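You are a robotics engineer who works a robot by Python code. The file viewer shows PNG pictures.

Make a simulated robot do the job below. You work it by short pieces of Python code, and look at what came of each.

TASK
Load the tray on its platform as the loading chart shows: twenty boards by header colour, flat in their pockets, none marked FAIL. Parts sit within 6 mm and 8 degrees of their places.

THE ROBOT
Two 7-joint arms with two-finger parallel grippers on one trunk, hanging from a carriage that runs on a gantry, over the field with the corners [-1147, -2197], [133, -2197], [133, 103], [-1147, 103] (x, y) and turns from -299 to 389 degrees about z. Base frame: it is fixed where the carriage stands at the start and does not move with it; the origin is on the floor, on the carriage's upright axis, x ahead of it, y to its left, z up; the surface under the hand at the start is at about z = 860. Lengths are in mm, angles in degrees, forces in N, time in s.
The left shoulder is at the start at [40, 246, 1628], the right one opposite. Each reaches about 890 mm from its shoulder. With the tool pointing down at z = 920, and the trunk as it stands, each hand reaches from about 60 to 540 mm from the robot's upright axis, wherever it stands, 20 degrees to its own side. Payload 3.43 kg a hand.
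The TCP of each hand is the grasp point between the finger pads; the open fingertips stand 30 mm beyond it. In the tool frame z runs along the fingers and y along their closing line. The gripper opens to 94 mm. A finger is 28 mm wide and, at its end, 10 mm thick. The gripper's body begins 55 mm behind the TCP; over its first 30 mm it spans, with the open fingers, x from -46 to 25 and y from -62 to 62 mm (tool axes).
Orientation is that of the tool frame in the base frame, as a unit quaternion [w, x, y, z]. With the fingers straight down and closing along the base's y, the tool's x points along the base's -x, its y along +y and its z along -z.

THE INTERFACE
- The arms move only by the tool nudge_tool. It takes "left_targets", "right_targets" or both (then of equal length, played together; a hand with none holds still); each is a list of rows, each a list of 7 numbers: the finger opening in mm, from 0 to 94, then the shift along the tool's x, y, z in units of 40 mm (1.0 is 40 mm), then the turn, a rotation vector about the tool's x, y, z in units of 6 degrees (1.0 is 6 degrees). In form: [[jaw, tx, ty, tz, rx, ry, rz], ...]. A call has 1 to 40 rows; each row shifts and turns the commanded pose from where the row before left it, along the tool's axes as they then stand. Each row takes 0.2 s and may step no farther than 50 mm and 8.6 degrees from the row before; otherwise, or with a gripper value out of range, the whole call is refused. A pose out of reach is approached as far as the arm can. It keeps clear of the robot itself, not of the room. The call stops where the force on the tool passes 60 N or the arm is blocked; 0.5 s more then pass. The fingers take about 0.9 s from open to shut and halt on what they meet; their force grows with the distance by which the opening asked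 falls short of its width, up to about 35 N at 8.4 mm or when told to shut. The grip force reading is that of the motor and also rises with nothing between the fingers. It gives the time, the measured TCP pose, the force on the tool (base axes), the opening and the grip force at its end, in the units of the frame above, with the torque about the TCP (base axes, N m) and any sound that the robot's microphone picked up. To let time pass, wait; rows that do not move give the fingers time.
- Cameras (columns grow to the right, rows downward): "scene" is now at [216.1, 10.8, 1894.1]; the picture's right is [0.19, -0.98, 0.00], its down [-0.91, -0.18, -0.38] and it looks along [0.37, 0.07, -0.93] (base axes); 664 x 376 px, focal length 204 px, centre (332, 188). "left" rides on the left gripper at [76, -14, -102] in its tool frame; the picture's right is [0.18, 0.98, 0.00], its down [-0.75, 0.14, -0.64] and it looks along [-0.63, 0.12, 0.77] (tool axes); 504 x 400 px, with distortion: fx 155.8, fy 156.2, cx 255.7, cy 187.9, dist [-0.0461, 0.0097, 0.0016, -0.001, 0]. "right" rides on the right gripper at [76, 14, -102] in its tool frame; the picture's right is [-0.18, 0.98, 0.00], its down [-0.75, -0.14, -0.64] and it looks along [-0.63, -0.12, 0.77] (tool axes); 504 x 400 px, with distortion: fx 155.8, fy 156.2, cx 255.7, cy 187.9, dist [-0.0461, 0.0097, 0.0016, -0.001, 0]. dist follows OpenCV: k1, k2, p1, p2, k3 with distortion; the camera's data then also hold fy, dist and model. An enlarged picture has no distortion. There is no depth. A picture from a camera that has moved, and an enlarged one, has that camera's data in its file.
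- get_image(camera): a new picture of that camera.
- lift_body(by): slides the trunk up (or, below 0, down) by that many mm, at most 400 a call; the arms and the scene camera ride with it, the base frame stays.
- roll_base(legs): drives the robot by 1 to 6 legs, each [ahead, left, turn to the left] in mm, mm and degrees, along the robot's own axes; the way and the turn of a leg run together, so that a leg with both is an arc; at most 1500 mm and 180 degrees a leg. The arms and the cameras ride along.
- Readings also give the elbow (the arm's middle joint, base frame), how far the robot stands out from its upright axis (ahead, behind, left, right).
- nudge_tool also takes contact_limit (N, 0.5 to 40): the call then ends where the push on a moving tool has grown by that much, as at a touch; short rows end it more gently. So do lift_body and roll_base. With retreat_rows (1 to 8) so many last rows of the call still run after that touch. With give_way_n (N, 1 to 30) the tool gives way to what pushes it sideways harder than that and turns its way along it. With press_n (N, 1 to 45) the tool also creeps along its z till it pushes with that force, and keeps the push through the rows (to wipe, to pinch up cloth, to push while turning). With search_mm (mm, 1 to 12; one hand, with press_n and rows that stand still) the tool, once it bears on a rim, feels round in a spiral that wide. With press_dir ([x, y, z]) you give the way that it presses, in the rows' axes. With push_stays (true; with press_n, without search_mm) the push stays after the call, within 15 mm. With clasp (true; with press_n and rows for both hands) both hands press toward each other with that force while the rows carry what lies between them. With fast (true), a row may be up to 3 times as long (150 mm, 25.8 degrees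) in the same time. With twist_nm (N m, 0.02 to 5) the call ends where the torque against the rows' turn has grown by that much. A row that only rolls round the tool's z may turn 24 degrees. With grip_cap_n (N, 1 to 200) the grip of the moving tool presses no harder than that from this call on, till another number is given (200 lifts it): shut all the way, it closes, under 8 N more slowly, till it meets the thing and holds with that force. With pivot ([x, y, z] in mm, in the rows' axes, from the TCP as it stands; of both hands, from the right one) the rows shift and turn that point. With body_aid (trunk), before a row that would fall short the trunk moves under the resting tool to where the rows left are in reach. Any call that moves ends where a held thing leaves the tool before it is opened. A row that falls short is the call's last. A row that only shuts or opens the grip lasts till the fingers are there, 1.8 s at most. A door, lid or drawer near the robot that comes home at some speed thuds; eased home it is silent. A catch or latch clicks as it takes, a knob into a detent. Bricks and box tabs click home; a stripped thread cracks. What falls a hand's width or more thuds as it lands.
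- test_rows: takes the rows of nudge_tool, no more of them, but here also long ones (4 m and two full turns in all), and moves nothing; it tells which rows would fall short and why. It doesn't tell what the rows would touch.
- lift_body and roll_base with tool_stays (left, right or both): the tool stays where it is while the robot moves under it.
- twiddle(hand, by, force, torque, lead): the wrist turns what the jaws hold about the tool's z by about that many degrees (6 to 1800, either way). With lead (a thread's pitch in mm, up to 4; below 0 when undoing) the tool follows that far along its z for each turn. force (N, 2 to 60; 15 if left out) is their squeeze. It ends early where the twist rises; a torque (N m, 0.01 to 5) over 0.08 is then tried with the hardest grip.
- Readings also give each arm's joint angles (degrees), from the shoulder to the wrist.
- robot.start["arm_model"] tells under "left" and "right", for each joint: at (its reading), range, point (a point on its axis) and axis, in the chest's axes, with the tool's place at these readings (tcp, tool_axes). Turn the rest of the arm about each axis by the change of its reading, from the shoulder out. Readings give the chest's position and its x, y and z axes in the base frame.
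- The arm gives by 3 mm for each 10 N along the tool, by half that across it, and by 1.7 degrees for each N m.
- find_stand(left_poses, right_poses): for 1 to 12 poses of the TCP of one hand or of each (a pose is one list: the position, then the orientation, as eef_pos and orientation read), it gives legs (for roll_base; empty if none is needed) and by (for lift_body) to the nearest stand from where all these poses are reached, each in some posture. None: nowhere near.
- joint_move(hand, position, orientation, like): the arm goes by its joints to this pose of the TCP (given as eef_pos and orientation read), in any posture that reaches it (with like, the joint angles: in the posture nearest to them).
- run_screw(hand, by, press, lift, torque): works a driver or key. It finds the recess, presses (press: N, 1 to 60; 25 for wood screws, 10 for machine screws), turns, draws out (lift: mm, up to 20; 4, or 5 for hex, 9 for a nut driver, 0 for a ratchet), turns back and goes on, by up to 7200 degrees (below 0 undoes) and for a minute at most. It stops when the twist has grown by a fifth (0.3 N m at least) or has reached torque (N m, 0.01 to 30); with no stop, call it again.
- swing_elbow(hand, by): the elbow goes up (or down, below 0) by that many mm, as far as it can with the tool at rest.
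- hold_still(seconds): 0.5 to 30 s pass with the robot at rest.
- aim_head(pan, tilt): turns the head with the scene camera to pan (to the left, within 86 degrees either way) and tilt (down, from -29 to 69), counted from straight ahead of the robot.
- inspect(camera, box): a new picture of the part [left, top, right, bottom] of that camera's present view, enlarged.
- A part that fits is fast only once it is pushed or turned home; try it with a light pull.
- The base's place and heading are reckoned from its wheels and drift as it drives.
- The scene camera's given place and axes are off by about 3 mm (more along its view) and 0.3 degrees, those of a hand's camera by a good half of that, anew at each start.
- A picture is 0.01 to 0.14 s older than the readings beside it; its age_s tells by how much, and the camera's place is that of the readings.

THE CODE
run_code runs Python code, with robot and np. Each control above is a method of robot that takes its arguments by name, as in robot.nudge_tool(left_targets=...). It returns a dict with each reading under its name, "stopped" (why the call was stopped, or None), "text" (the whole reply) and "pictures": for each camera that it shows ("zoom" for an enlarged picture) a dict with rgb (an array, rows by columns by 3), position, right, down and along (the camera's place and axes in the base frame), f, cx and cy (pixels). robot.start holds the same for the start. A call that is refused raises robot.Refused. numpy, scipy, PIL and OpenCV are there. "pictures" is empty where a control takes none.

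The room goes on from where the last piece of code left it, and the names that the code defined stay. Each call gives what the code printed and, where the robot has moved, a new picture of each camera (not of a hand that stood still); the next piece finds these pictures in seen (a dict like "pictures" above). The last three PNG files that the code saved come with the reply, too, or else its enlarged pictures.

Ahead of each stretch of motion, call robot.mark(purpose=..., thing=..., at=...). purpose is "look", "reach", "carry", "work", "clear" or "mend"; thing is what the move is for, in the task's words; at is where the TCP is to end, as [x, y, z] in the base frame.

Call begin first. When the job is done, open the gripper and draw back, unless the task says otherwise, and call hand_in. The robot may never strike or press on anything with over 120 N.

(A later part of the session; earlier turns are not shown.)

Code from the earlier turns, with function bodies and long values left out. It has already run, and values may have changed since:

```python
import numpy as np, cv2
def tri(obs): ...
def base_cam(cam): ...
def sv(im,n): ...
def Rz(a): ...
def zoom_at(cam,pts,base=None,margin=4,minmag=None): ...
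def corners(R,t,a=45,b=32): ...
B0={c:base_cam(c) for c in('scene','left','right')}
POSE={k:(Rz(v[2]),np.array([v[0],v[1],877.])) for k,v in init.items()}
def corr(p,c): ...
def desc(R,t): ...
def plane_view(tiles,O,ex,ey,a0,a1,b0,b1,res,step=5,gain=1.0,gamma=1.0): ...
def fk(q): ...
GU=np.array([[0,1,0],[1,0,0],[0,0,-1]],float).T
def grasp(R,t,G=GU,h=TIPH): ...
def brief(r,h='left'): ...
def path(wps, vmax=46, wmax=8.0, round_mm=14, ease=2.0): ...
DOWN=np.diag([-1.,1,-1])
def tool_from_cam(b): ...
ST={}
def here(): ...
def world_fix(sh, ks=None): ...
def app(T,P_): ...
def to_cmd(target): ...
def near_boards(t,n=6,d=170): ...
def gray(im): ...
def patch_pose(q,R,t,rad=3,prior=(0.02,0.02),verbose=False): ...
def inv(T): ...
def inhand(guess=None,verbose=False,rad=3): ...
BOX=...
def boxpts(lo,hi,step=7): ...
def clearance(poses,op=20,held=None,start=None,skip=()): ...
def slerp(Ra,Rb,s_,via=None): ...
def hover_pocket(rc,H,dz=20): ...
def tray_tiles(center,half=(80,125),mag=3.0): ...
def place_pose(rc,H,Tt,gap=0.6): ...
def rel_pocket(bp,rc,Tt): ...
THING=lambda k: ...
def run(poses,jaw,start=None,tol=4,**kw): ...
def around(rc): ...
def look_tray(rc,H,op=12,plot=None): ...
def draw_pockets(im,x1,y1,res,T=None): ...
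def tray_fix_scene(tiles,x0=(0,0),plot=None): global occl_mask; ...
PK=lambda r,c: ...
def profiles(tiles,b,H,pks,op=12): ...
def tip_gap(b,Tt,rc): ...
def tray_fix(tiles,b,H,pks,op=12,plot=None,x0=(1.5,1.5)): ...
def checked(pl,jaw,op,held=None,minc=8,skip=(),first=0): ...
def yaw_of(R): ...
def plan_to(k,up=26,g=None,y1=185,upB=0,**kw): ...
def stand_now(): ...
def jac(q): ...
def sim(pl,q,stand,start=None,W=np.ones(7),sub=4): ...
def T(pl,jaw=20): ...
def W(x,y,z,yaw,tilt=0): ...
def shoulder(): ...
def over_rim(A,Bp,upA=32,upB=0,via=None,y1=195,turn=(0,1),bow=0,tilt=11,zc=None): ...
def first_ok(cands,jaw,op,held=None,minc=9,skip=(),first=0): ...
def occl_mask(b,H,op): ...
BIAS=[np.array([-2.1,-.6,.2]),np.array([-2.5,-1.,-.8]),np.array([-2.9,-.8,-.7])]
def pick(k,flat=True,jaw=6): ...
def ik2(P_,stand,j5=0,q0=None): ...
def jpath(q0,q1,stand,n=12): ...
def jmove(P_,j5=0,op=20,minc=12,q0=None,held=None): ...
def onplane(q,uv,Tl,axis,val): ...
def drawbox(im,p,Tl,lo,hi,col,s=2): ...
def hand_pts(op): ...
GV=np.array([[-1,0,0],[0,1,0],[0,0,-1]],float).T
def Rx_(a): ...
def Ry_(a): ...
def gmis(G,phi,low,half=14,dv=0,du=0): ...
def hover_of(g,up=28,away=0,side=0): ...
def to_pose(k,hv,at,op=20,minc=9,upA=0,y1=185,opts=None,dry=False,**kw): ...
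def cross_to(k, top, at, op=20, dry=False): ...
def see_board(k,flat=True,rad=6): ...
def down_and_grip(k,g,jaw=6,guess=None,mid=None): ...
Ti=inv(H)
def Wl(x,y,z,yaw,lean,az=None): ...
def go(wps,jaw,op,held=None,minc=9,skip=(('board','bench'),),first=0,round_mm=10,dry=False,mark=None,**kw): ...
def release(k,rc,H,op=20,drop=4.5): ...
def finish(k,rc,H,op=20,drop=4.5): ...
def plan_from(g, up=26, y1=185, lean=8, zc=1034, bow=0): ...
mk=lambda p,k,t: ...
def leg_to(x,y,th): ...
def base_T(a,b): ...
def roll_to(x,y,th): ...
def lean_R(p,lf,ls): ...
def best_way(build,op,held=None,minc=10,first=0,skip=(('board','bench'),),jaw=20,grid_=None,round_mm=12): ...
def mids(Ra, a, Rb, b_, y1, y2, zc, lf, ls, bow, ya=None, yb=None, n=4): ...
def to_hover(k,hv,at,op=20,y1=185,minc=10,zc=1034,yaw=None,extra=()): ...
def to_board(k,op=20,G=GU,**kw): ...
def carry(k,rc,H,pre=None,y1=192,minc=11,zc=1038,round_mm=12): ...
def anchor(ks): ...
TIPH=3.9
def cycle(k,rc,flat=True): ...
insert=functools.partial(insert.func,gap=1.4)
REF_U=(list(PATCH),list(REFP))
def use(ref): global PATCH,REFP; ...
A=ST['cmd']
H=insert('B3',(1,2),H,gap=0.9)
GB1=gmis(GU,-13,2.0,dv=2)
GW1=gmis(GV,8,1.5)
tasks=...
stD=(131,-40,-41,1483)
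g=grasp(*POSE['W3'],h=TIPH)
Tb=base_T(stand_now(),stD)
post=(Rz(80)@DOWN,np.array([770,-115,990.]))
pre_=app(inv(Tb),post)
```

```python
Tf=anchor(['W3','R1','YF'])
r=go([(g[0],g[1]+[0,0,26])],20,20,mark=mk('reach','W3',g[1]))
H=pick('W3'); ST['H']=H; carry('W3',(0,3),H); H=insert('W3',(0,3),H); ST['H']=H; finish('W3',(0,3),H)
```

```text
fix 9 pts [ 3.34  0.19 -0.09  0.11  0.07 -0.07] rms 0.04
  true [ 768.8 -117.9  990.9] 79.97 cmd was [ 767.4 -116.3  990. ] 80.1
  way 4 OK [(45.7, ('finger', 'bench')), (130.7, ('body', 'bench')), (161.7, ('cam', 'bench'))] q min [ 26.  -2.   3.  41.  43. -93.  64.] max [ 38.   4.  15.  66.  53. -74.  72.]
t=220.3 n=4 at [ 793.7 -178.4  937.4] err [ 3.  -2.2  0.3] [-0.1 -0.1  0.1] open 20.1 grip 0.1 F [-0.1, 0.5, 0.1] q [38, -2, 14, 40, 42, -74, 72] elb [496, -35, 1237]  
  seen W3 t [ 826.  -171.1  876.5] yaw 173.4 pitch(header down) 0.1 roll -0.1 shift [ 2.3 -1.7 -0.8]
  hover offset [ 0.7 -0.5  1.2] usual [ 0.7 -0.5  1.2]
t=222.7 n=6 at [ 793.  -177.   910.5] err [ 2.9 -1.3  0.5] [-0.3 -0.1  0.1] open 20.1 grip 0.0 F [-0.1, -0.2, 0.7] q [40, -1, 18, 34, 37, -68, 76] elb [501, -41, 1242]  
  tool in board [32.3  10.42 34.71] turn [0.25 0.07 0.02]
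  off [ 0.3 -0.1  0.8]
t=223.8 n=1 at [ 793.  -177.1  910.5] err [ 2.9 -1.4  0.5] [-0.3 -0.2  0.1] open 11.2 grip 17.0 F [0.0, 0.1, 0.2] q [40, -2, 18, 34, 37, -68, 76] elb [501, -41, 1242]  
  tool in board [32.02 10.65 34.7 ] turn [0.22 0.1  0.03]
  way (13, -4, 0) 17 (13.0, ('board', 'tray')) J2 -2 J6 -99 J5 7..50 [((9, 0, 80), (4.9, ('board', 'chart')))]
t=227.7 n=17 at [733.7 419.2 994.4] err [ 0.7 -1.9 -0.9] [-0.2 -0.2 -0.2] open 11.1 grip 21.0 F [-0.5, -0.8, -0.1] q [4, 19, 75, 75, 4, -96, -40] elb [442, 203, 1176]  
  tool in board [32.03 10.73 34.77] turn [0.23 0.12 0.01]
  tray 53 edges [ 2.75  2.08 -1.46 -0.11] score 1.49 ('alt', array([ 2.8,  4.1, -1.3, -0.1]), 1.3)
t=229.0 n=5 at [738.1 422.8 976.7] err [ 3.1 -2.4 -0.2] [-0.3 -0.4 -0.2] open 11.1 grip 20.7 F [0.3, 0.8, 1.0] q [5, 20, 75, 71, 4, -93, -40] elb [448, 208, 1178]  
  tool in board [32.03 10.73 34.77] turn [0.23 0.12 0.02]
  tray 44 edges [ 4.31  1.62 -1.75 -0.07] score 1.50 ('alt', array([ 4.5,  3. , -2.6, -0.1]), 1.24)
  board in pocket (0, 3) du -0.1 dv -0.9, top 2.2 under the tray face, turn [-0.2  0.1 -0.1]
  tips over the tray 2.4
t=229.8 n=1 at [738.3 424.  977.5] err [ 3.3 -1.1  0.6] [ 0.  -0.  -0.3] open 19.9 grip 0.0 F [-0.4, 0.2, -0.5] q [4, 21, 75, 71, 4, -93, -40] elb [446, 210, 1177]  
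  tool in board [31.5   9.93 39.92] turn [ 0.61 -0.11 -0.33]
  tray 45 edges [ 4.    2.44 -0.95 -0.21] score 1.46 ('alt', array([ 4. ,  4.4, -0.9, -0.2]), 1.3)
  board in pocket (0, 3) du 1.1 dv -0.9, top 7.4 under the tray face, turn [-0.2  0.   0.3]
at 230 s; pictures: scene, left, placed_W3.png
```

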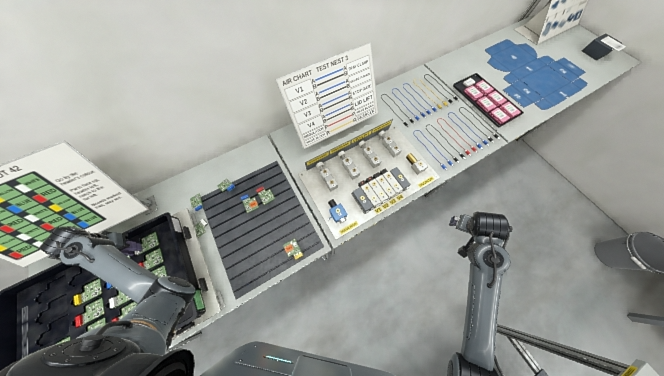

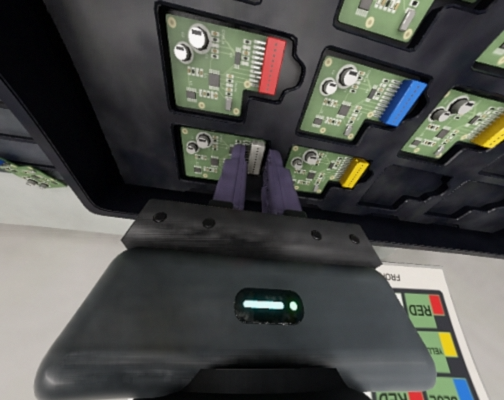

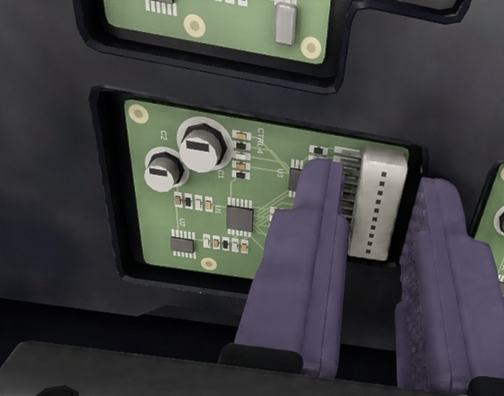

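```python
bs=corr(base_cam('scene'),'scene'); b0=corr(B0['scene'],'scene')
for a,c in(((295.3,134.2),(146,196.5)),((294.5,71),(58,143)),((221,122.5),(23,266))): print(tri([(b0,a),(bs,c)]))
g=grasp(*POSE['R1'],h=TIPH)
r=to_hover('R1',(g[0],g[1]+[0,0,26+84]),g[1],y1=190)
a=stand_now(); robot.mark(**mk('reach','R1',g[1]))
r=robot.roll_base(legs=[leg_to(131,101,-45)],tool_stays='left'); ST['r']=r; print(stand_now(),r['stopped']); brief(r); BIAS.clear()
```

```text
(array([896.19, 336.07, 962.28]), array([23.85, 23.85]))
(array([ 970.75,  317.67, 1268.45]), array([1.88, 1.88]))
(array([874.12, 778.73, 955.2 ]), array([2.23, 2.23]))
  way (9, 0, 0) 14 (20.6, ('finger', 'rimR')) J2 2 J6 -103 J5 -18..5 
t=233.0 n=14 at [ 761.   -69.7 1023.5] err [-0.4 -3.2  2.3] [ 0.1 -0.2 -0. ] open 19.9 grip 0.1 F [0.8, 0.5, -0.1] q [15, 2, 22, 87, -18, -102, -52] elb [430, 63, 1169]  
(129.2, 105.5, -45.3, 1482.7) None
t=236.6 left [ 759.2  -67.5 1022.9] ypr [-88.38  -0.     0.16] open 19.9 grip 0.1 F [-0.1, -0.5, -0.8] q [24.9, 3.2, 11.1, 73.6, -13.0, -98.7, -41.8] elbow [468.2, 145.1, 1189.3] stopped None
at 237 s; pictures: scene, right, left
```

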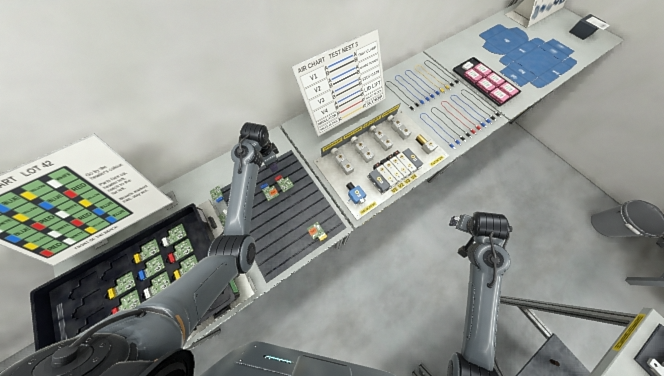

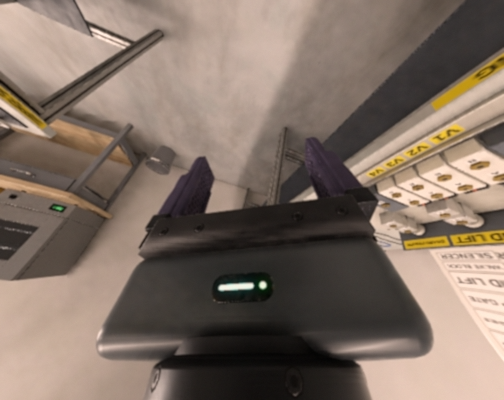

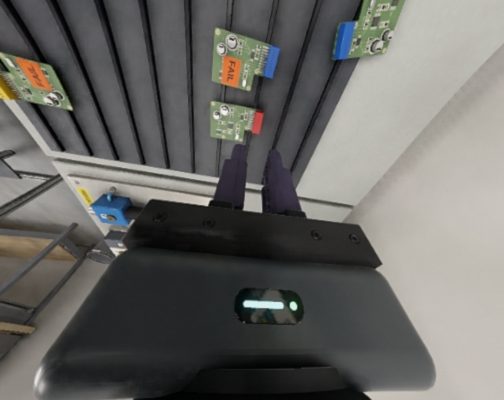

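```python
BOX['chart']=([866,308,940],[980,790,1275])
robot.mark(**mk('reach','R1',g[1])); r=robot.lift_body(by=-80); ST['r']=r; brief(r); print(stand_now())
ST['cmd']=(ST['cmd'][0],ST['cmd'][1]-[0,0,80]); Tf=anchor(['R1','BF','YF'])
ST['x0']=tuple(np.array([1.0,2.5])+0.8*(app(Tf,POSE['R1'])[1]-POSE['R1'][1])[:2]); print(ST['x0'])
H=pick('R1'); ST['H']=H
hv=hover_pocket((0,0),H,19); A=ST['cmd']; st=stand_now()
for par in((13,0,0),(17,0,0),(21,0,0)):
    pl=path([A,(A[0],A[1]+[0,0,30])]+mids(A[0],A[1]+[0,0,30],hv[0],hv[1],192,hv[1][1]-40,1038+.7*par[0],*par)+[hv],round_mm=12); Q=sim(pl,ST['r']['left_joint angles'],st,sub=1)
    print(par,len(pl),T(pl,6),np.round(Q.min(0)),np.round(Q.max(0)),'elbow z',round(min(fk(q_)[2][3][2] for q_ in Q)+st[3]),clearance(pl,12,H,A,skip=[('board','bench')]))
```

```text
t=238.1 left [758.8 -68.3 942.4] ypr [-88.38  -0.     0.16] open 19.9 grip 0.1 F [0.9, -0.1, 0.0] q [25.0, 3.1, 11.5, 73.5, -14.7, -98.7, -40.5] elbow [469.0, 143.6, 1111.4] stopped None
(129.2, 105.6, -45.3, 1402.7)
  fix 5 pts [ 2.88 -0.26 -1.79  0.08 -0.06  0.07] rms 0.03
  true [757.7 -68.6 943.9] -88.37 cmd was [761.4 -66.4 941.2] -88.25
(np.float64(3.342861960955179), np.float64(2.3067509371971937))
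  seen R1 t [732.7 -78.1 875.5] yaw 1.8 pitch(header down) -0.0 roll -0.1 shift [ 2.9 -0.2 -1.8]
  hover offset [-0.1 -0.1  2.8] usual [-0.1 -0.1  2.8]
t=240.0 n=6 at [764.1 -66.7 910. ] err [ 2.6 -0.4  1.6] [ 0.  -0.5 -0.1] open 19.9 grip 0.0 F [-0.4, 0.6, -0.3] q [25, 4, 10, 67, -14, -93, -40] elb [477, 149, 1111]  
  tool in board [32.22 10.54 33.95] turn [ 0.05 -0.17 -0.08]
  off [0.2 0.  0.1]
t=241.5 n=1 at [764.1 -66.6 909.9] err [ 2.6 -0.3  1.5] [ 0.  -0.5 -0.1] open 10.9 grip 20.8 F [-0.2, -0.3, 0.2] q [25, 4, 10, 67, -14, -93, -40] elb [477, 149, 1111]  
  tool in board [31.92 10.55 33.73] turn [ 0.02 -0.12  0.27]
(13, 0, 0) 22 OK [  -6.   -0.   11.   47.  -15. -109.  -57.] [ 25.  47.  98. 118.   3. -93. -40.] elbow z 1067 [(13.0, ('board', 'tray')), (16.8, ('finger', 'bench')), (17.7, ('board', 'rimR'))]
(17, 0, 0) 22 OK [  -6.   -1.   11.   47.  -15. -106.  -57.] [ 25.  47.  98. 121.   3. -93. -40.] elbow z 1066 [(13.0, ('board', 'tray')), (16.5, ('board', 'rimR')), (16.8, ('finger', 'bench'))]
(21, 0, 0) 22 OK [  -6.   -3.   11.   47.  -15. -103.  -58.] [ 25.  47.  98. 123.   4. -93. -40.] elbow z 1064 [(13.0, ('board', 'tray')), (15.7, ('board', 'rimR')), (16.8, ('finger', 'bench'))]
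at 242 s; pictures: scene, right, left, 1255_zoom.png, 1259_zoom.png, 1263_zoom.png
```

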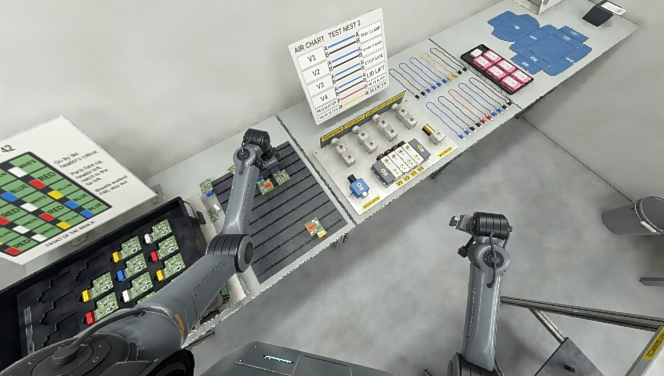

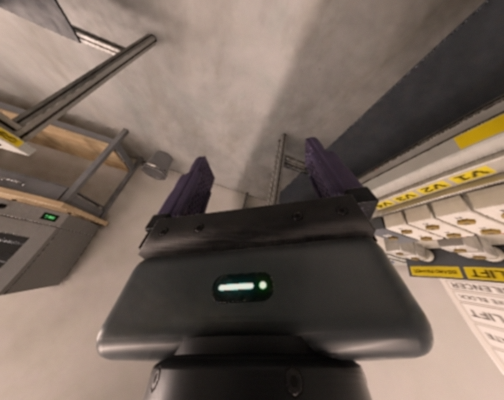

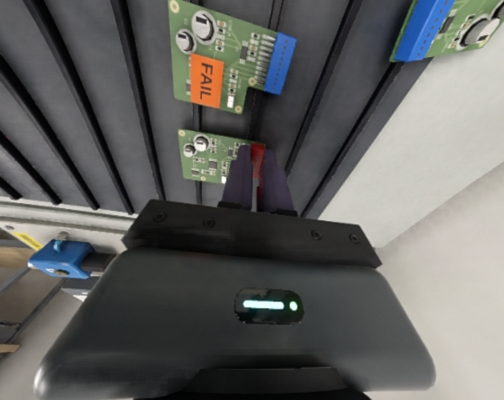

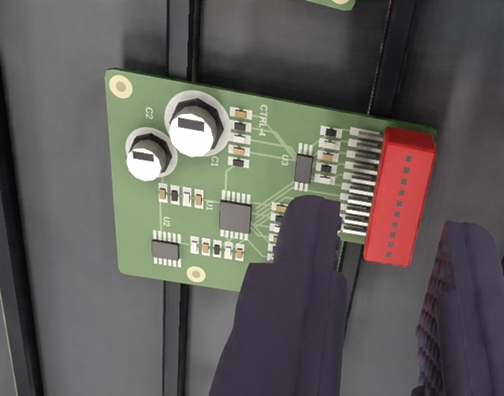

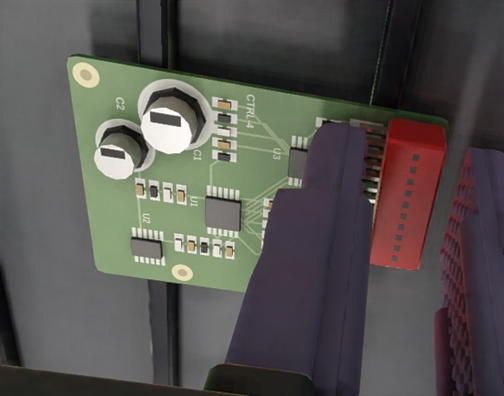

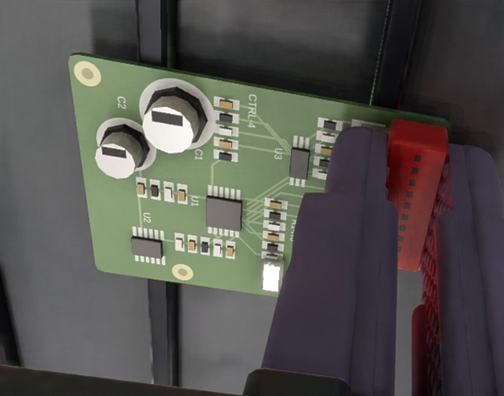

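```python
_bw=best_way
GRID=[(lf,ls,bow) for lf in(13,18,23) for ls in(-4,0,4) for bow in(0,30,60)]
best_way=lambda *a,**k:_bw(*a,**{**k,'grid_':k.get('grid_') or GRID})
carry('R1',(0,0),H); H=insert('R1',(0,0),H); ST['H']=H; finish('R1',(0,0),H)
```

```text
way (23, -4, 60) 22 (13.0, ('board', 'tray')) J2 -1 J6 -100 J5 -15..1 
t=246.5 n=22 at [738.4 737.8 997.9] err [4.  0.9 3.6] [-0.  -0.1 -0.2] open 10.9 grip 20.3 F [0.1, 0.8, -0.4] q [-6, 47, 98, 44, 0, -92, -50] elb [507, 459, 1201]  
  tool in board [31.89 10.61 33.87] turn [ 0.06 -0.18  0.14]
  tray 29 edges [ 4.21  3.85 -0.35 -0.07] score 1.93 ('alt', array([ 4.2,  1.9, -0.1, -0.1]), 1.7)
t=248.1 n=5 at [737.8 739.3 976.1] err [ 3.1 -0.6  2.6] [-0.3 -0.2 -0.2] open 10.9 grip 20.9 F [0.1, 0.4, -1.3] q [-6, 49, 98, 39, 0, -88, -51] elb [508, 463, 1204]  
  tool in board [31.88 10.61 33.91] turn [ 0.09 -0.19  0.11]
  tray 27 edges [ 3.58  2.96 -0.91 -0.13] score 1.99 
  board in pocket (0, 0) du -0.7 dv 0.1, top 2.7 under the tray face, turn [-0.2  0.3  0. ]
  tips over the tray 1.0
t=249.1 n=1 at [737.4 740.2 976. ] err [2.7 0.3 2.5] [-0.3 -0.2 -0.2] open 19.9 grip 0.0 F [0.9, 1.3, 0.1] q [-6, 49, 98, 39, 0, -88, -51] elb [505, 464, 1207]  
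  tool in board [31.76 10.67 38.91] turn [ 0.1  -0.11  0.06]
  tray 27 edges [ 3.18  4.02 -1.02 -0.12] score 1.91 ('alt', array([ 3.2,  5.9, -1.1, -0.1]), 1.67)
  board in pocket (0, 0) du -0.7 dv 0.0, top 7.7 under the tray face, turn [-0.2  0.2  0.1]
at 249 s; pictures: scene, left, placed_R1.png
```

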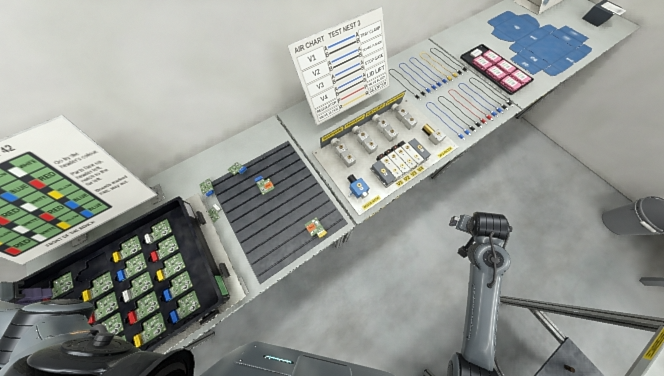

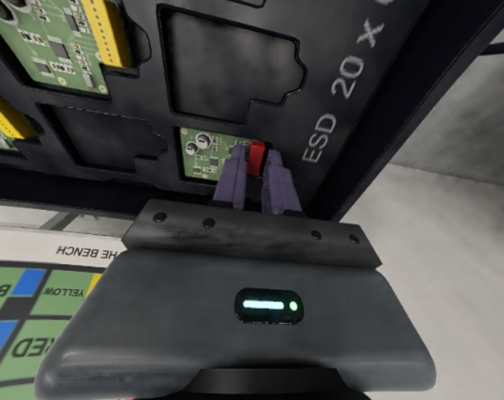

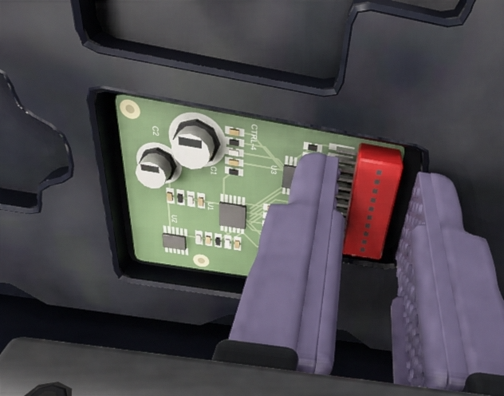

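```python
to_board('B2')
bp=see_board('B2',False); print(desc(*POSE['B2']))
sv(np.asarray(ST['q']['rgb']).astype('uint8'),'a.png')
```

```text
way (23, -4, 0) 21 (17.0, ('finger', 'rimF')) J2 8 J6 -106 J5 1..54 [((18, -4, 0), 'row 7 at [ 771.  522. 1034.] yaw 34: the arm would meet the robot short by 32.0 mm and 5.0 degrees')]
t=253.8 n=21 at [852.7  45.  943.1] err [ 1.9 -0.3  4.2] [ 0.2 -0.2  0.1] open 19.9 grip 0.0 F [0.4, 0.3, 0.3] q [45, 14, 13, 36, 48, -99, 85] elb [574, 133, 1195]  
  seen B2 t [865.7  66.  874.3] yaw -161.5 pitch(header down) -13.4 roll -4.6 shift [3.1 1.  0.1]
t [862.6  65.1 874.2] yaw -161.4 pitch(header down) -13.4 roll -4.3
at 254 s; pictures: scene, left, a.png
```

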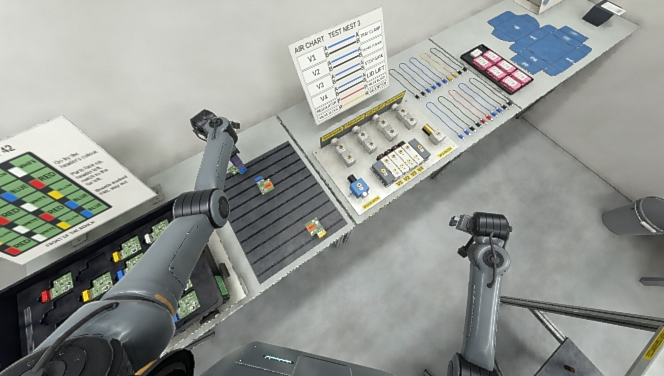

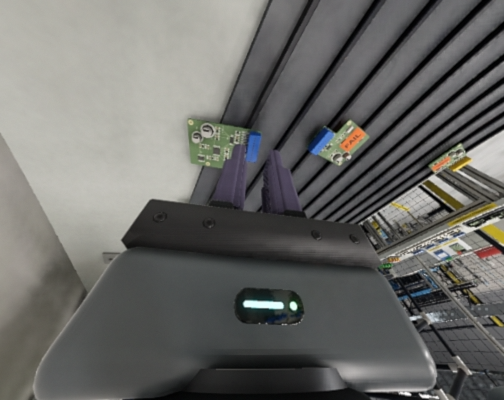

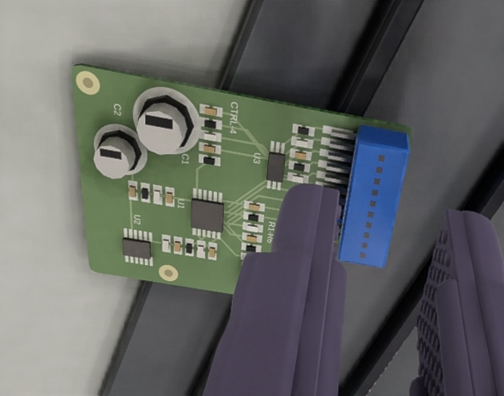

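```python
H=pick('B2',False); ST['H']=H; carry('B2',(2,0),H); H=insert('B2',(2,0),H); ST['H']=H; finish('B2',(2,0),H)
```

```text
seen B2 t [865.7  66.  874.3] yaw -161.5 pitch(header down) -13.4 roll -4.6 shift [3.1 1.  0.1]
  hover offset [-1.2 -1.1  4.1] usual [ 0.1 -0.   2.8]
t=255.7 n=6 at [848.2  45.5 911.8] err [ 3.3 -0.3  1.5] [ 0.1 -0.5  0.1] open 19.9 grip 0.1 F [-0.4, 0.0, -0.8] q [45, 13, 17, 32, 44, -92, 86] elb [573, 130, 1196]  
  tool in board [31.62 10.61 33.41] turn [0.21 0.29 0.11]
  off [-0.4  0.1 -0.5]
t=256.9 n=1 at [848.5  45.4 912. ] err [ 3.6 -0.4  1.7] [ 0.2 -0.2 -0.1] open 11.1 grip 20.5 F [-0.7, 0.5, -0.1] q [46, 13, 17, 31, 44, -92, 87] elb [573, 129, 1196]  
  tool in board [31.77 10.91 32.81] turn [-0.34 -0.46  0.27]
Traceback (most recent call last):
  File "code83", line 1, in <module>
    H=pick('B2',False); ST['H']=H; carry('B2',(2,0),H); H=insert('B2',(2,0),H); ST['H']=H; finish('B2',(2,0),H)
                                   ~~~~~^^^^^^^^^^^^^^
  File "code68", line 40, in carry
    pl=best_way(build,ST['r']['left_opening'],H,minc,jaw=ST['op'],round_mm=round_mm); robot.mark(**mk('carry',k,hv[1]-[0,0,18])); return run(pl,ST['op'],tol=7)
  File "code81", line 3, in <lambda>
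    best_way=lambda *a,**k:_bw(*a,**{**k,'grid_':k.get('grid_') or GRID})
                           ~~~^^^^^^^^^^^^^^^^^^^^^^^^^^^^^^^^^^^^^^^^^^^
  File "code68", line 18, in best_way
    raise RuntimeError('no way %s'%why)
RuntimeError: no way [((23, -4, 60), (-19.7, ('board', 'chart'))), ((23, 0, 60), (-20.4, ('board', 'chart'))), ((18, -4, 60), (-18.7, ('board', 'chart'))), ((23, 4, 60), (-20.3, ('board', 'chart'))), ((23, -4, 30), (1.8, ('board', 'chart'))), ((18, 0, 60), (-18.5, ('board', 'chart'))), ((23, 0, 30), (2.1, ('board', 'chart'))), ((18, 4, 60), (-19.6, ('board', 'chart'))), ((18, -4, 30), (1.0, ('board', 'chart'))), ((23, -4, 0), 'row 14 at [ 687.  482. 1054.] yaw 41: the arm would meet the robot short by 11.0 mm and 2.0 degrees'), ((23, 4, 30), (1.8, ('board', 'chart'))), ((13, -4, 60), (-18.9, ('board', 'chart')))]
at 257 s; pictures: scene, left, 1312_zoom.png, 1316_zoom.png, 1320_zoom.png
```

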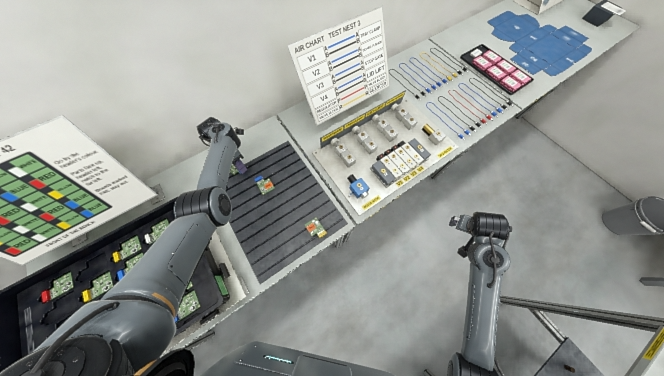

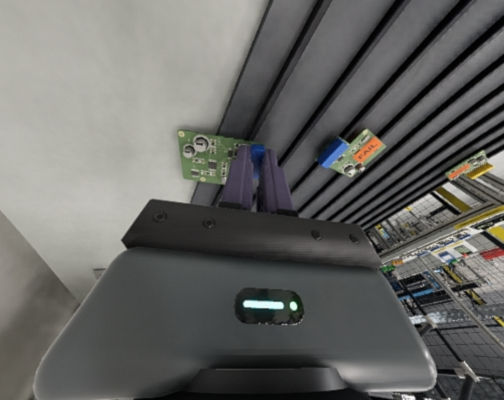

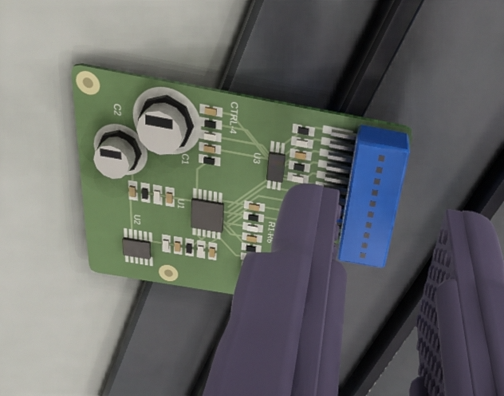

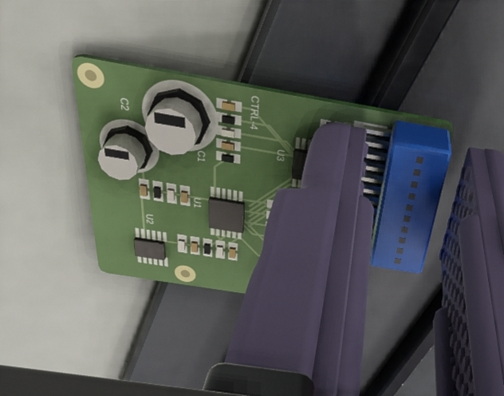

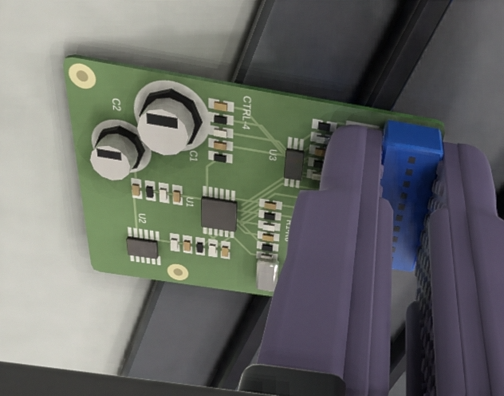

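```python
A=ST['cmd']; hv=hover_pocket((2,0),H,19)
def WL(x,y,z,yaw,lf,ls=0):
    p=np.array([x,y,z],float); return (lean_R(p,lf,ls)@Rz(yaw)@DOWN,p)
def build(lf,ls,dx):
    return [(A[0],A[1]+[0,0,28]),WL(815,120,1005,85,lf*.35,ls*.4),WL(780+dx,215,1052,55,lf,ls),WL(768+dx,390,1052,22,lf,ls),WL(705+dx,570,1046,6,lf*.75,ls*.7),WL(622,700,1032,0,lf*.35,0),hv]
pl=best_way(build,11,H,11,jaw=6,grid_=[(lf,ls,dx) for lf in(19,23,26) for ls in(-4,0,4) for dx in(0,15)])
Q=sim(pl,ST['r']['left_joint angles'],stand_now(),sub=1); print(np.round(Q[::2])); print(clearance(pl,11,H,A,skip=[('board','bench'),('finger','bench'),('board','tray')]))
```

```text
way (26, -4, 0) 25 (13.0, ('board', 'tray')) J2 8 J6 -110 J5 23..63 
[[  45.   14.   16.   35.   47.  -96.   85.]
 [  31.   18.    5.   61.   60. -108.   71.]
 [  18.   21.    6.   84.   63. -109.   61.]
 [   8.   21.   11.   99.   63. -106.   49.]
 [   1.   17.   19.  110.   61. -102.   33.]
 [  -2.   12.   30.  117.   57.  -99.   11.]
 [  -4.   10.   41.  117.   52.  -99.   -9.]
 [  -2.    8.   54.  116.   46.  -97.  -30.]
 [  -3.   10.   67.  113.   40. -101.  -45.]
 [  -4.   13.   78.  107.   35. -101.  -58.]
 [  -6.   18.   88.   99.   30. -104.  -68.]
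 [ -10.   24.   98.   86.   25. -105.  -76.]
 [ -12.   28.  103.   74.   23. -104.  -79.]]
[(17.2, ('finger', 'tray')), (19.0, ('board', 'chart')), (34.0, ('board', 'rimR'))]
at 257 s; pictures: scene
```

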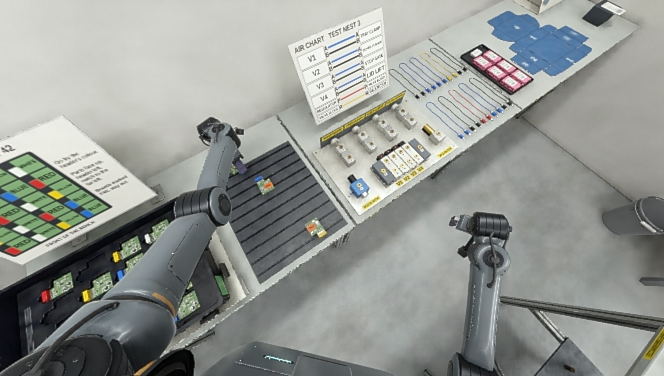

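```python
def build(lf,ls,dx):
    return [(A[0],A[1]+[0,0,24]),WL(825,90,962,98,lf*.45,ls*.4),WL(785+dx,205,1048,60,lf,ls),WL(768+dx,390,1052,22,lf,ls),WL(705+dx,570,1044,6,lf*.8,ls*.7),WL(622,700,1028,0,lf*.45,0),hv]
pl=best_way(build,11,H,11,jaw=6,grid_=[(lf,ls,dx) for lf in(23,26) for ls in(-4,0,4) for dx in(0,10)])
Q=sim(pl,ST['r']['left_joint angles'],stand_now(),sub=1); print(np.round(Q[:,5]),np.round(Q[:,4]))
robot.mark(**mk('carry','B2',hv[1]-[0,0,18])); r=run(pl,6,tol=8)
H=insert('B2',(2,0),H,gap=1.0); ST['H']=H; finish('B2',(2,0),H,drop=5.5)
```

```text
way (26, -4, 0) 25 (13.0, ('board', 'tray')) J2 5 J6 -104 J5 14..63 [((23, -4, 0), 'row 17 at [ 738.  476. 1048.] yaw 14: the arm would meet the robot short by 32.0 mm and 3.0 degrees'), ((23, 0, 0), 'row 17 at [ 738.  476. 1048.] yaw 13: the arm would meet the robot short by 7.0 mm and 1.0 degrees'), ((23, -4, 10), (7.9, ('board', 'chart'))), ((23, 0, 10), (7.3, ('board', 'chart'))), ((23, 4, 0), 'row 18 at [ 723.  518. 1046.] yaw 9: the arm would meet the robot short by 32.0 mm and 3.0 degrees')]
[ -96. -101. -101.  -98.  -95.  -96.  -97.  -97.  -97.  -97.  -98.  -98.  -98.  -97.  -96.  -98.  -99.  -99.  -99. -100. -101. -102. -103. -104.
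 -104.] [48. 57. 61. 63. 63. 62. 60. 58. 55. 52. 49. 46. 42. 39. 36. 33. 30. 28. 25. 23. 20. 18. 16. 15. 14.]
t=262.4 n=25 at [595.9 736.8 997.3] err [ 1.7 -0.6  3.9] [ 0.2 -0.2 -0.1] open 11.1 grip 20.7 F [0.1, -0.3, 0.2] q [-10, 28, 107, 74, 7, -104, -67] elb [421, 422, 1122]  
  tool in board [31.78 10.99 32.93] turn [-0.36 -0.42  0.1 ]
  tray 37 edges [ 3.33  4.6  -0.71 -0.13] score 1.59 ('alt', array([ 3.3,  2.6, -0.2, -0.2]), 1.4)
t=263.8 n=5 at [599.  741.6 975.3] err [ 3.3 -0.9  2.7] [ 0.3 -0.6  0.1] open 11.1 grip 20.8 F [0.5, 0.8, -0.7] q [-9, 29, 107, 70, 7, -100, -67] elb [426, 422, 1126]  
  tool in board [31.8  11.   32.95] turn [-0.36 -0.41  0.09]
  tray 30 edges [ 3.18  3.57 -0.47 -0.13] score 1.58 ('alt', array([ 3.2,  1.7, -0.5, -0.1]), 1.34)
  board in pocket (2, 0) du 0.8 dv -2.0, top 3.2 under the tray face, turn [-0.3 -0.2  0.2]
  tips over the tray -0.5
Traceback (most recent call last):
  File "code85", line 6, in <module>
    H=insert('B2',(2,0),H,gap=1.0); ST['H']=H; finish('B2',(2,0),H,drop=5.5)
  File "code40", line 58, in insert
    sv(np.asarray(zoom_at('left',corners(*app(Tt,PK(*rc)),55,40),b)['rgb']).astype('uint8'),'placed.png'); raise RuntimeError('check before release')
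                                                                                                           ^^^^^^^^^^^^^^^^^^^^^^^^^^^^^^^^^^^^^^^^^^
RuntimeError: check before release
at 264 s; pictures: scene, left, placed.png
```

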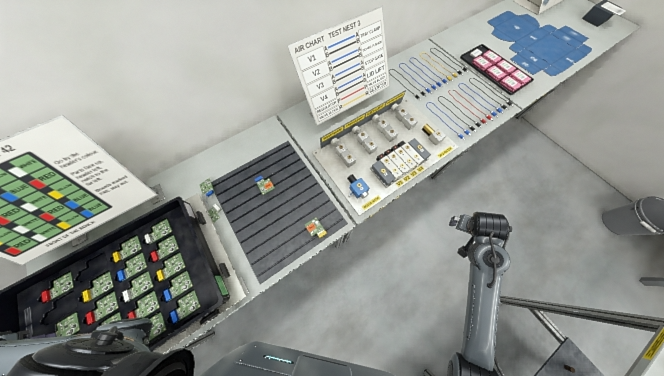

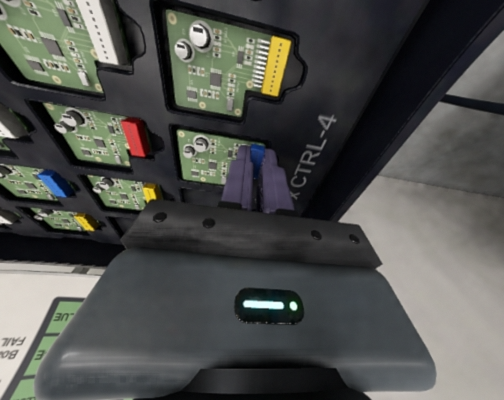

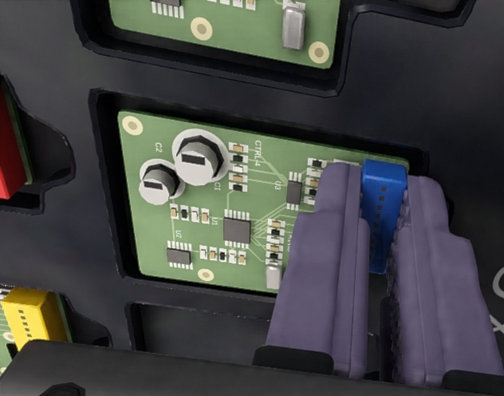

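```python
A=ST['cmd']; robot.mark(**mk('carry','B2',A[1]+[-1.3,0,1.3])); r=run([(A[0],A[1]+[-1.3,-0.3,1.3])],6,tol=8)
H=inhand(H); Tt,b=look_tray((2,0),H,11); rel_pocket(app(tool_from_cam(b),H),(2,0),Tt); gp=tip_gap(b,Tt,(2,0)); print(gp)
if gp>0.1: finish('B2',(2,0),H,drop=5.5)
```

```text
t=264.1 n=1 at [596.7 741.5 976.5] err [ 2.3 -0.7  2.6] [-0.1 -0.3  0.1] open 11.1 grip 20.5 F [0.2, 0.3, -0.7] q [-10, 29, 107, 70, 7, -100, -67] elb [425, 425, 1127]  
  tool in board [31.79 11.   32.96] turn [-0.35 -0.41  0.09]
  tray 30 edges [ 2.09  3.68 -0.16 -0.09] score 1.70 
  board in pocket (2, 0) du 0.4 dv -0.7, top 2.1 under the tray face, turn [-0.1  0.2  0.2]
0.5523476507148644
t=264.9 n=1 at [596.7 741.5 976.5] err [ 2.4 -0.8  2.6] [-0.1 -0.3  0.1] open 20.0 grip 0.1 F [-0.6, 0.5, 0.6] q [-10, 29, 107, 70, 7, -100, -67] elb [425, 425, 1127]  
  tool in board [31.84 10.95 38.33] turn [-0.25 -0.23  0.04]
  tray 32 edges [ 2.23  3.65 -0.15 -0.11] score 1.57 ('alt', array([ 2.2,  1.9,  0.4, -0.2]), 1.33)
  board in pocket (2, 0) du 0.4 dv -0.6, top 7.6 under the tray face, turn [-0.1  0.1  0.3]
at 265 s; pictures: scene, left, placed_B2.png
```

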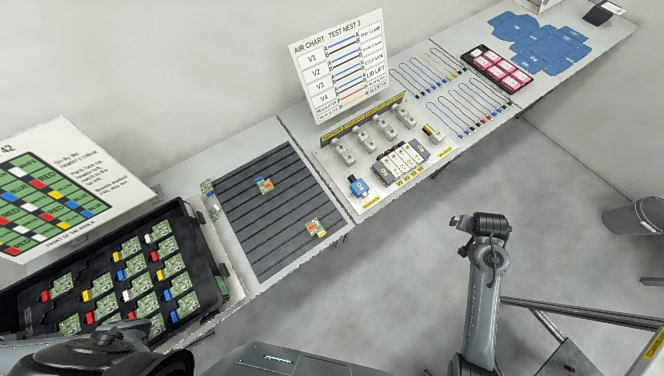

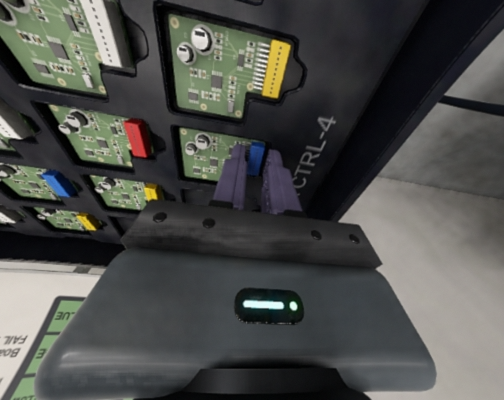

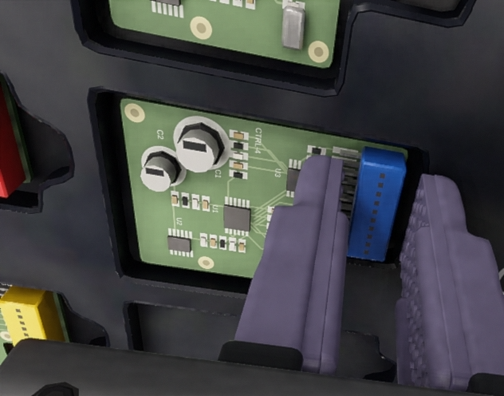

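```python
for phi in(-8,-10,-12,-14):
    for dv in(0,2,4):
        G_=gmis(GU,phi,2.2,dv=dv); g=app(POSE['B1'],G_); print(phi,dv,clearance([g],20,skip=[('finger','bench')]))
GB1=gmis(GU,-12,2.2,dv=2); g=app(POSE['B1'],GB1); hvb=hover_of(g,27,10); A=ST['cmd']
def build(lf,ls,dx):
    return [(A[0],A[1]+[0,0,20]),WL(622,700,1026,4,lf*.45,0),WL(705+dx,570,1034,18,lf*.8,ls*.7),WL(768+dx,390,1034,42,lf,ls),WL(800+dx/2,205,1030,68,lf*.8,ls),WL(815,190,980,80,lf*.3,ls*.4),hvb]
pl=best_way(build,20,None,10,1,grid_=[(lf,ls,dx) for lf in(19,23,26) for ls in(-4,0,4) for dx in(0,15)])
Q=sim(pl,ST['r']['left_joint angles'],stand_now(),sub=1); print(np.round(Q[::2])); print(clearance(pl[1:],20))
```

```text
-8 0 [(1.8, ('body', 'rimF')), (1.8, ('body', 'rimR')), (6.8, ('finger', 'plat'))]
-8 2 [(3.7, ('body', 'rimF')), (3.7, ('body', 'rimR')), (8.8, ('finger', 'plat'))]
-8 4 [(5.6, ('body', 'rimF')), (5.6, ('body', 'rimR')), (10.8, ('finger', 'plat'))]
-10 0 [(5.2, ('body', 'rimF')), (5.2, ('body', 'rimR')), (7.9, ('finger', 'plat'))]
-10 2 [(7.1, ('body', 'rimF')), (7.1, ('body', 'rimR')), (9.8, ('finger', 'plat'))]
-10 4 [(9.1, ('body', 'rimF')), (9.1, ('body', 'rimR')), (11.7, ('finger', 'plat'))]
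-12 0 [(8.7, ('finger', 'plat')), (8.8, ('body', 'rimF')), (8.8, ('body', 'rimR'))]
-12 2 [(10.6, ('finger', 'plat')), (10.7, ('body', 'rimF')), (10.7, ('body', 'rimR'))]
-12 4 [(12.5, ('finger', 'plat')), (12.7, ('body', 'rimF')), (12.7, ('body', 'rimR'))]
-14 0 [(9.5, ('finger', 'plat')), (12.4, ('body', 'rimF')), (12.4, ('body', 'rimR'))]
-14 2 [(11.4, ('finger', 'plat')), (14.3, ('body', 'rimF')), (14.3, ('body', 'rimR'))]
-14 4 [(13.3, ('finger', 'plat')), (16.2, ('body', 'rimF')), (16.2, ('body', 'rimR'))]
  way (26, -4, 0) 19 (14.6, ('finger', 'rimR')) J2 4 J6 -104 J5 7..53 
[[ -10.   28.  108.   73.    7. -102.  -67.]
 [  -6.   20.  100.   93.   12. -102.  -60.]
 [  -1.   14.   90.  102.   18. -100.  -49.]
 [   1.    9.   79.  109.   24.  -97.  -35.]
 [   1.    5.   67.  113.   32.  -96.  -19.]
 [   0.    4.   53.  115.   39.  -94.   -0.]
 [  -0.    9.   38.  112.   46.  -98.   22.]
 [   5.   13.   27.  105.   51. -100.   39.]
 [  10.   16.   23.   90.   53. -104.   50.]
 [  15.   15.   27.   79.   52. -102.   49.]]
[(14.6, ('finger', 'rimR')), (16.6, ('body', 'rimF')), (16.6, ('body', 'rimR'))]
at 265 s; pictures: scene
```

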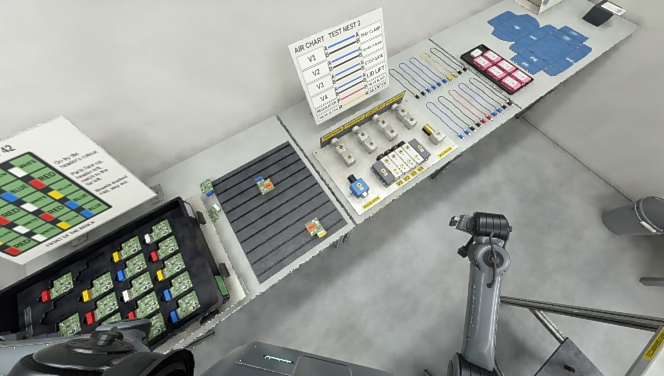

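```python
robot.mark(**mk('reach','B1',g[1])); r=run(pl,20,tol=8)
bp=see_board('B1',False); print(desc(*POSE['B1'])); gm=g; g=app(bp,GB1)
eh=(ST['at'][1]-(g[1]-gm[1]))-ST['cmd'][1]; eb=np.mean(BIAS[-3:],0); print(eh,eb)
sv(np.asarray(ST['q']['rgb']).astype('uint8'),'a.png')
```

```text
t=269.3 n=19 at [820.9 198.9 934.4] err [ 2.  -1.6 -0.9] [ 0.2 -0.2  0.1] open 20.0 grip 0.1 F [0.3, -0.1, -0.3] q [15, 15, 26, 78, 54, -102, 47] elb [486, 241, 1098]  
  seen B1 t [856.3 209.1 869.3] yaw 174.6 pitch(header down) 0.1 roll 15.8 shift [ 3.7 -0.3 -1.3]
t [852.6 209.4 870.6] yaw 174.8 pitch(header down) 0.7 roll 15.5
[-2.09 -1.62  0.05] [-0.03 -0.28  2.85]
at 269 s; pictures: scene, left, a.png
```

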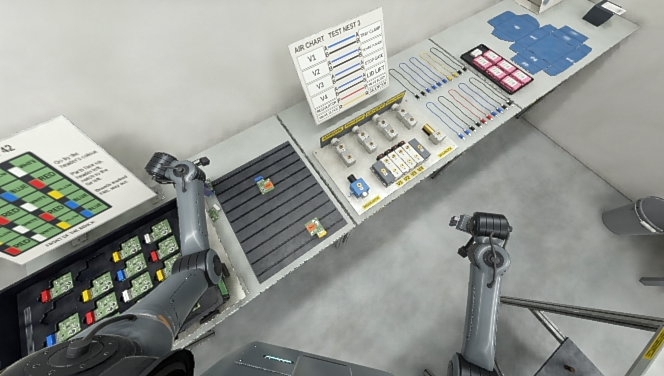

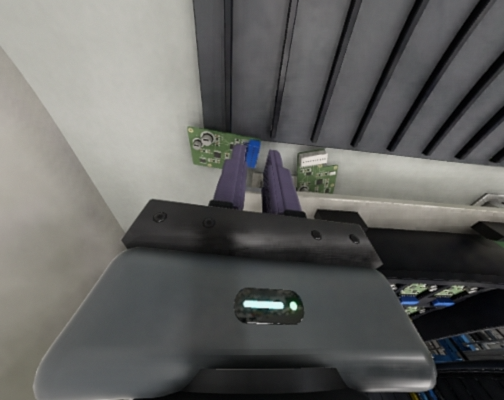

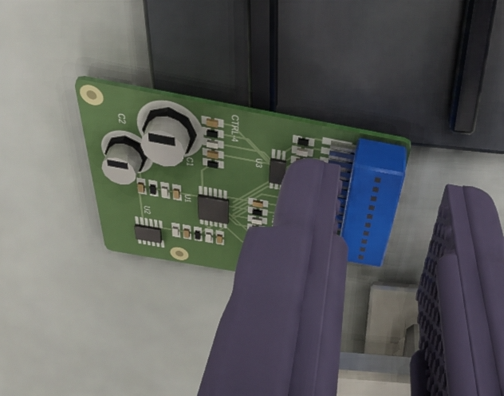

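```python
bb=base_cam('left'); shiftB=bp[1]-POSE['B1'][1]
pw=corr(zoom_at('left',corners(POSE['W1'][0],POSE['W1'][1]+shiftB,50,45).tolist()+[[700,232,910],[790,232,910]],bb),'left'); PW=(pw,shiftB)
sv(cv2.resize(np.asarray(pw['rgb']).astype('uint8'),None,fx=2,fy=2,interpolation=cv2.INTER_CUBIC),'w1.png')
sv(plane_view([pw],shiftB+[0,232.3,0],np.array([-1.,0,0]),np.array([0,0,-1.]),-800,-680,-920,-855,0.1,step=5),'w2.png')
g=(g[0],g[1]-0.4*(eb-eh))
H=down_and_grip('B1',g,guess=inv(GB1),mid=hover_of(g,13,10)[1]-g[1]); ST['H']=H
Ti=inv(H); print(np.array([[x_,0,30] for x_ in(-14,14)])@Ti[0].T+Ti[1])
```

```text
t=271.1 n=6 at [824.9 204.3 909.4] err [ 4.2 -0.3  2.1] [-0.   0.  -0.3] open 20.0 grip 0.1 F [-0.2, 0.5, -0.3] q [17, 13, 31, 72, 52, -97, 44] elb [487, 227, 1100]  
  tool in board [30.78 19.   36.35] turn [-11.83  -0.14  -0.14]
  off [-1.2  0.3  1.9]
Traceback (most recent call last):
  File "code89", line 6, in <module>
    H=down_and_grip('B1',g,guess=inv(GB1),mid=hover_of(g,13,10)[1]-g[1]); ST['H']=H
  File "code59", line 8, in down_and_grip
    if np.abs(off[:2]).max()>3.5 or abs(off[2])>1.8: raise RuntimeError('off by %s'%off)
                                                     ^^^^^^^^^^^^^^^^^^^^^^^^^^^^^^^^^^^
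RuntimeError: off by [-1.22  0.27  1.9 ]
at 271 s; pictures: scene, left, w1.png, w2.png
```

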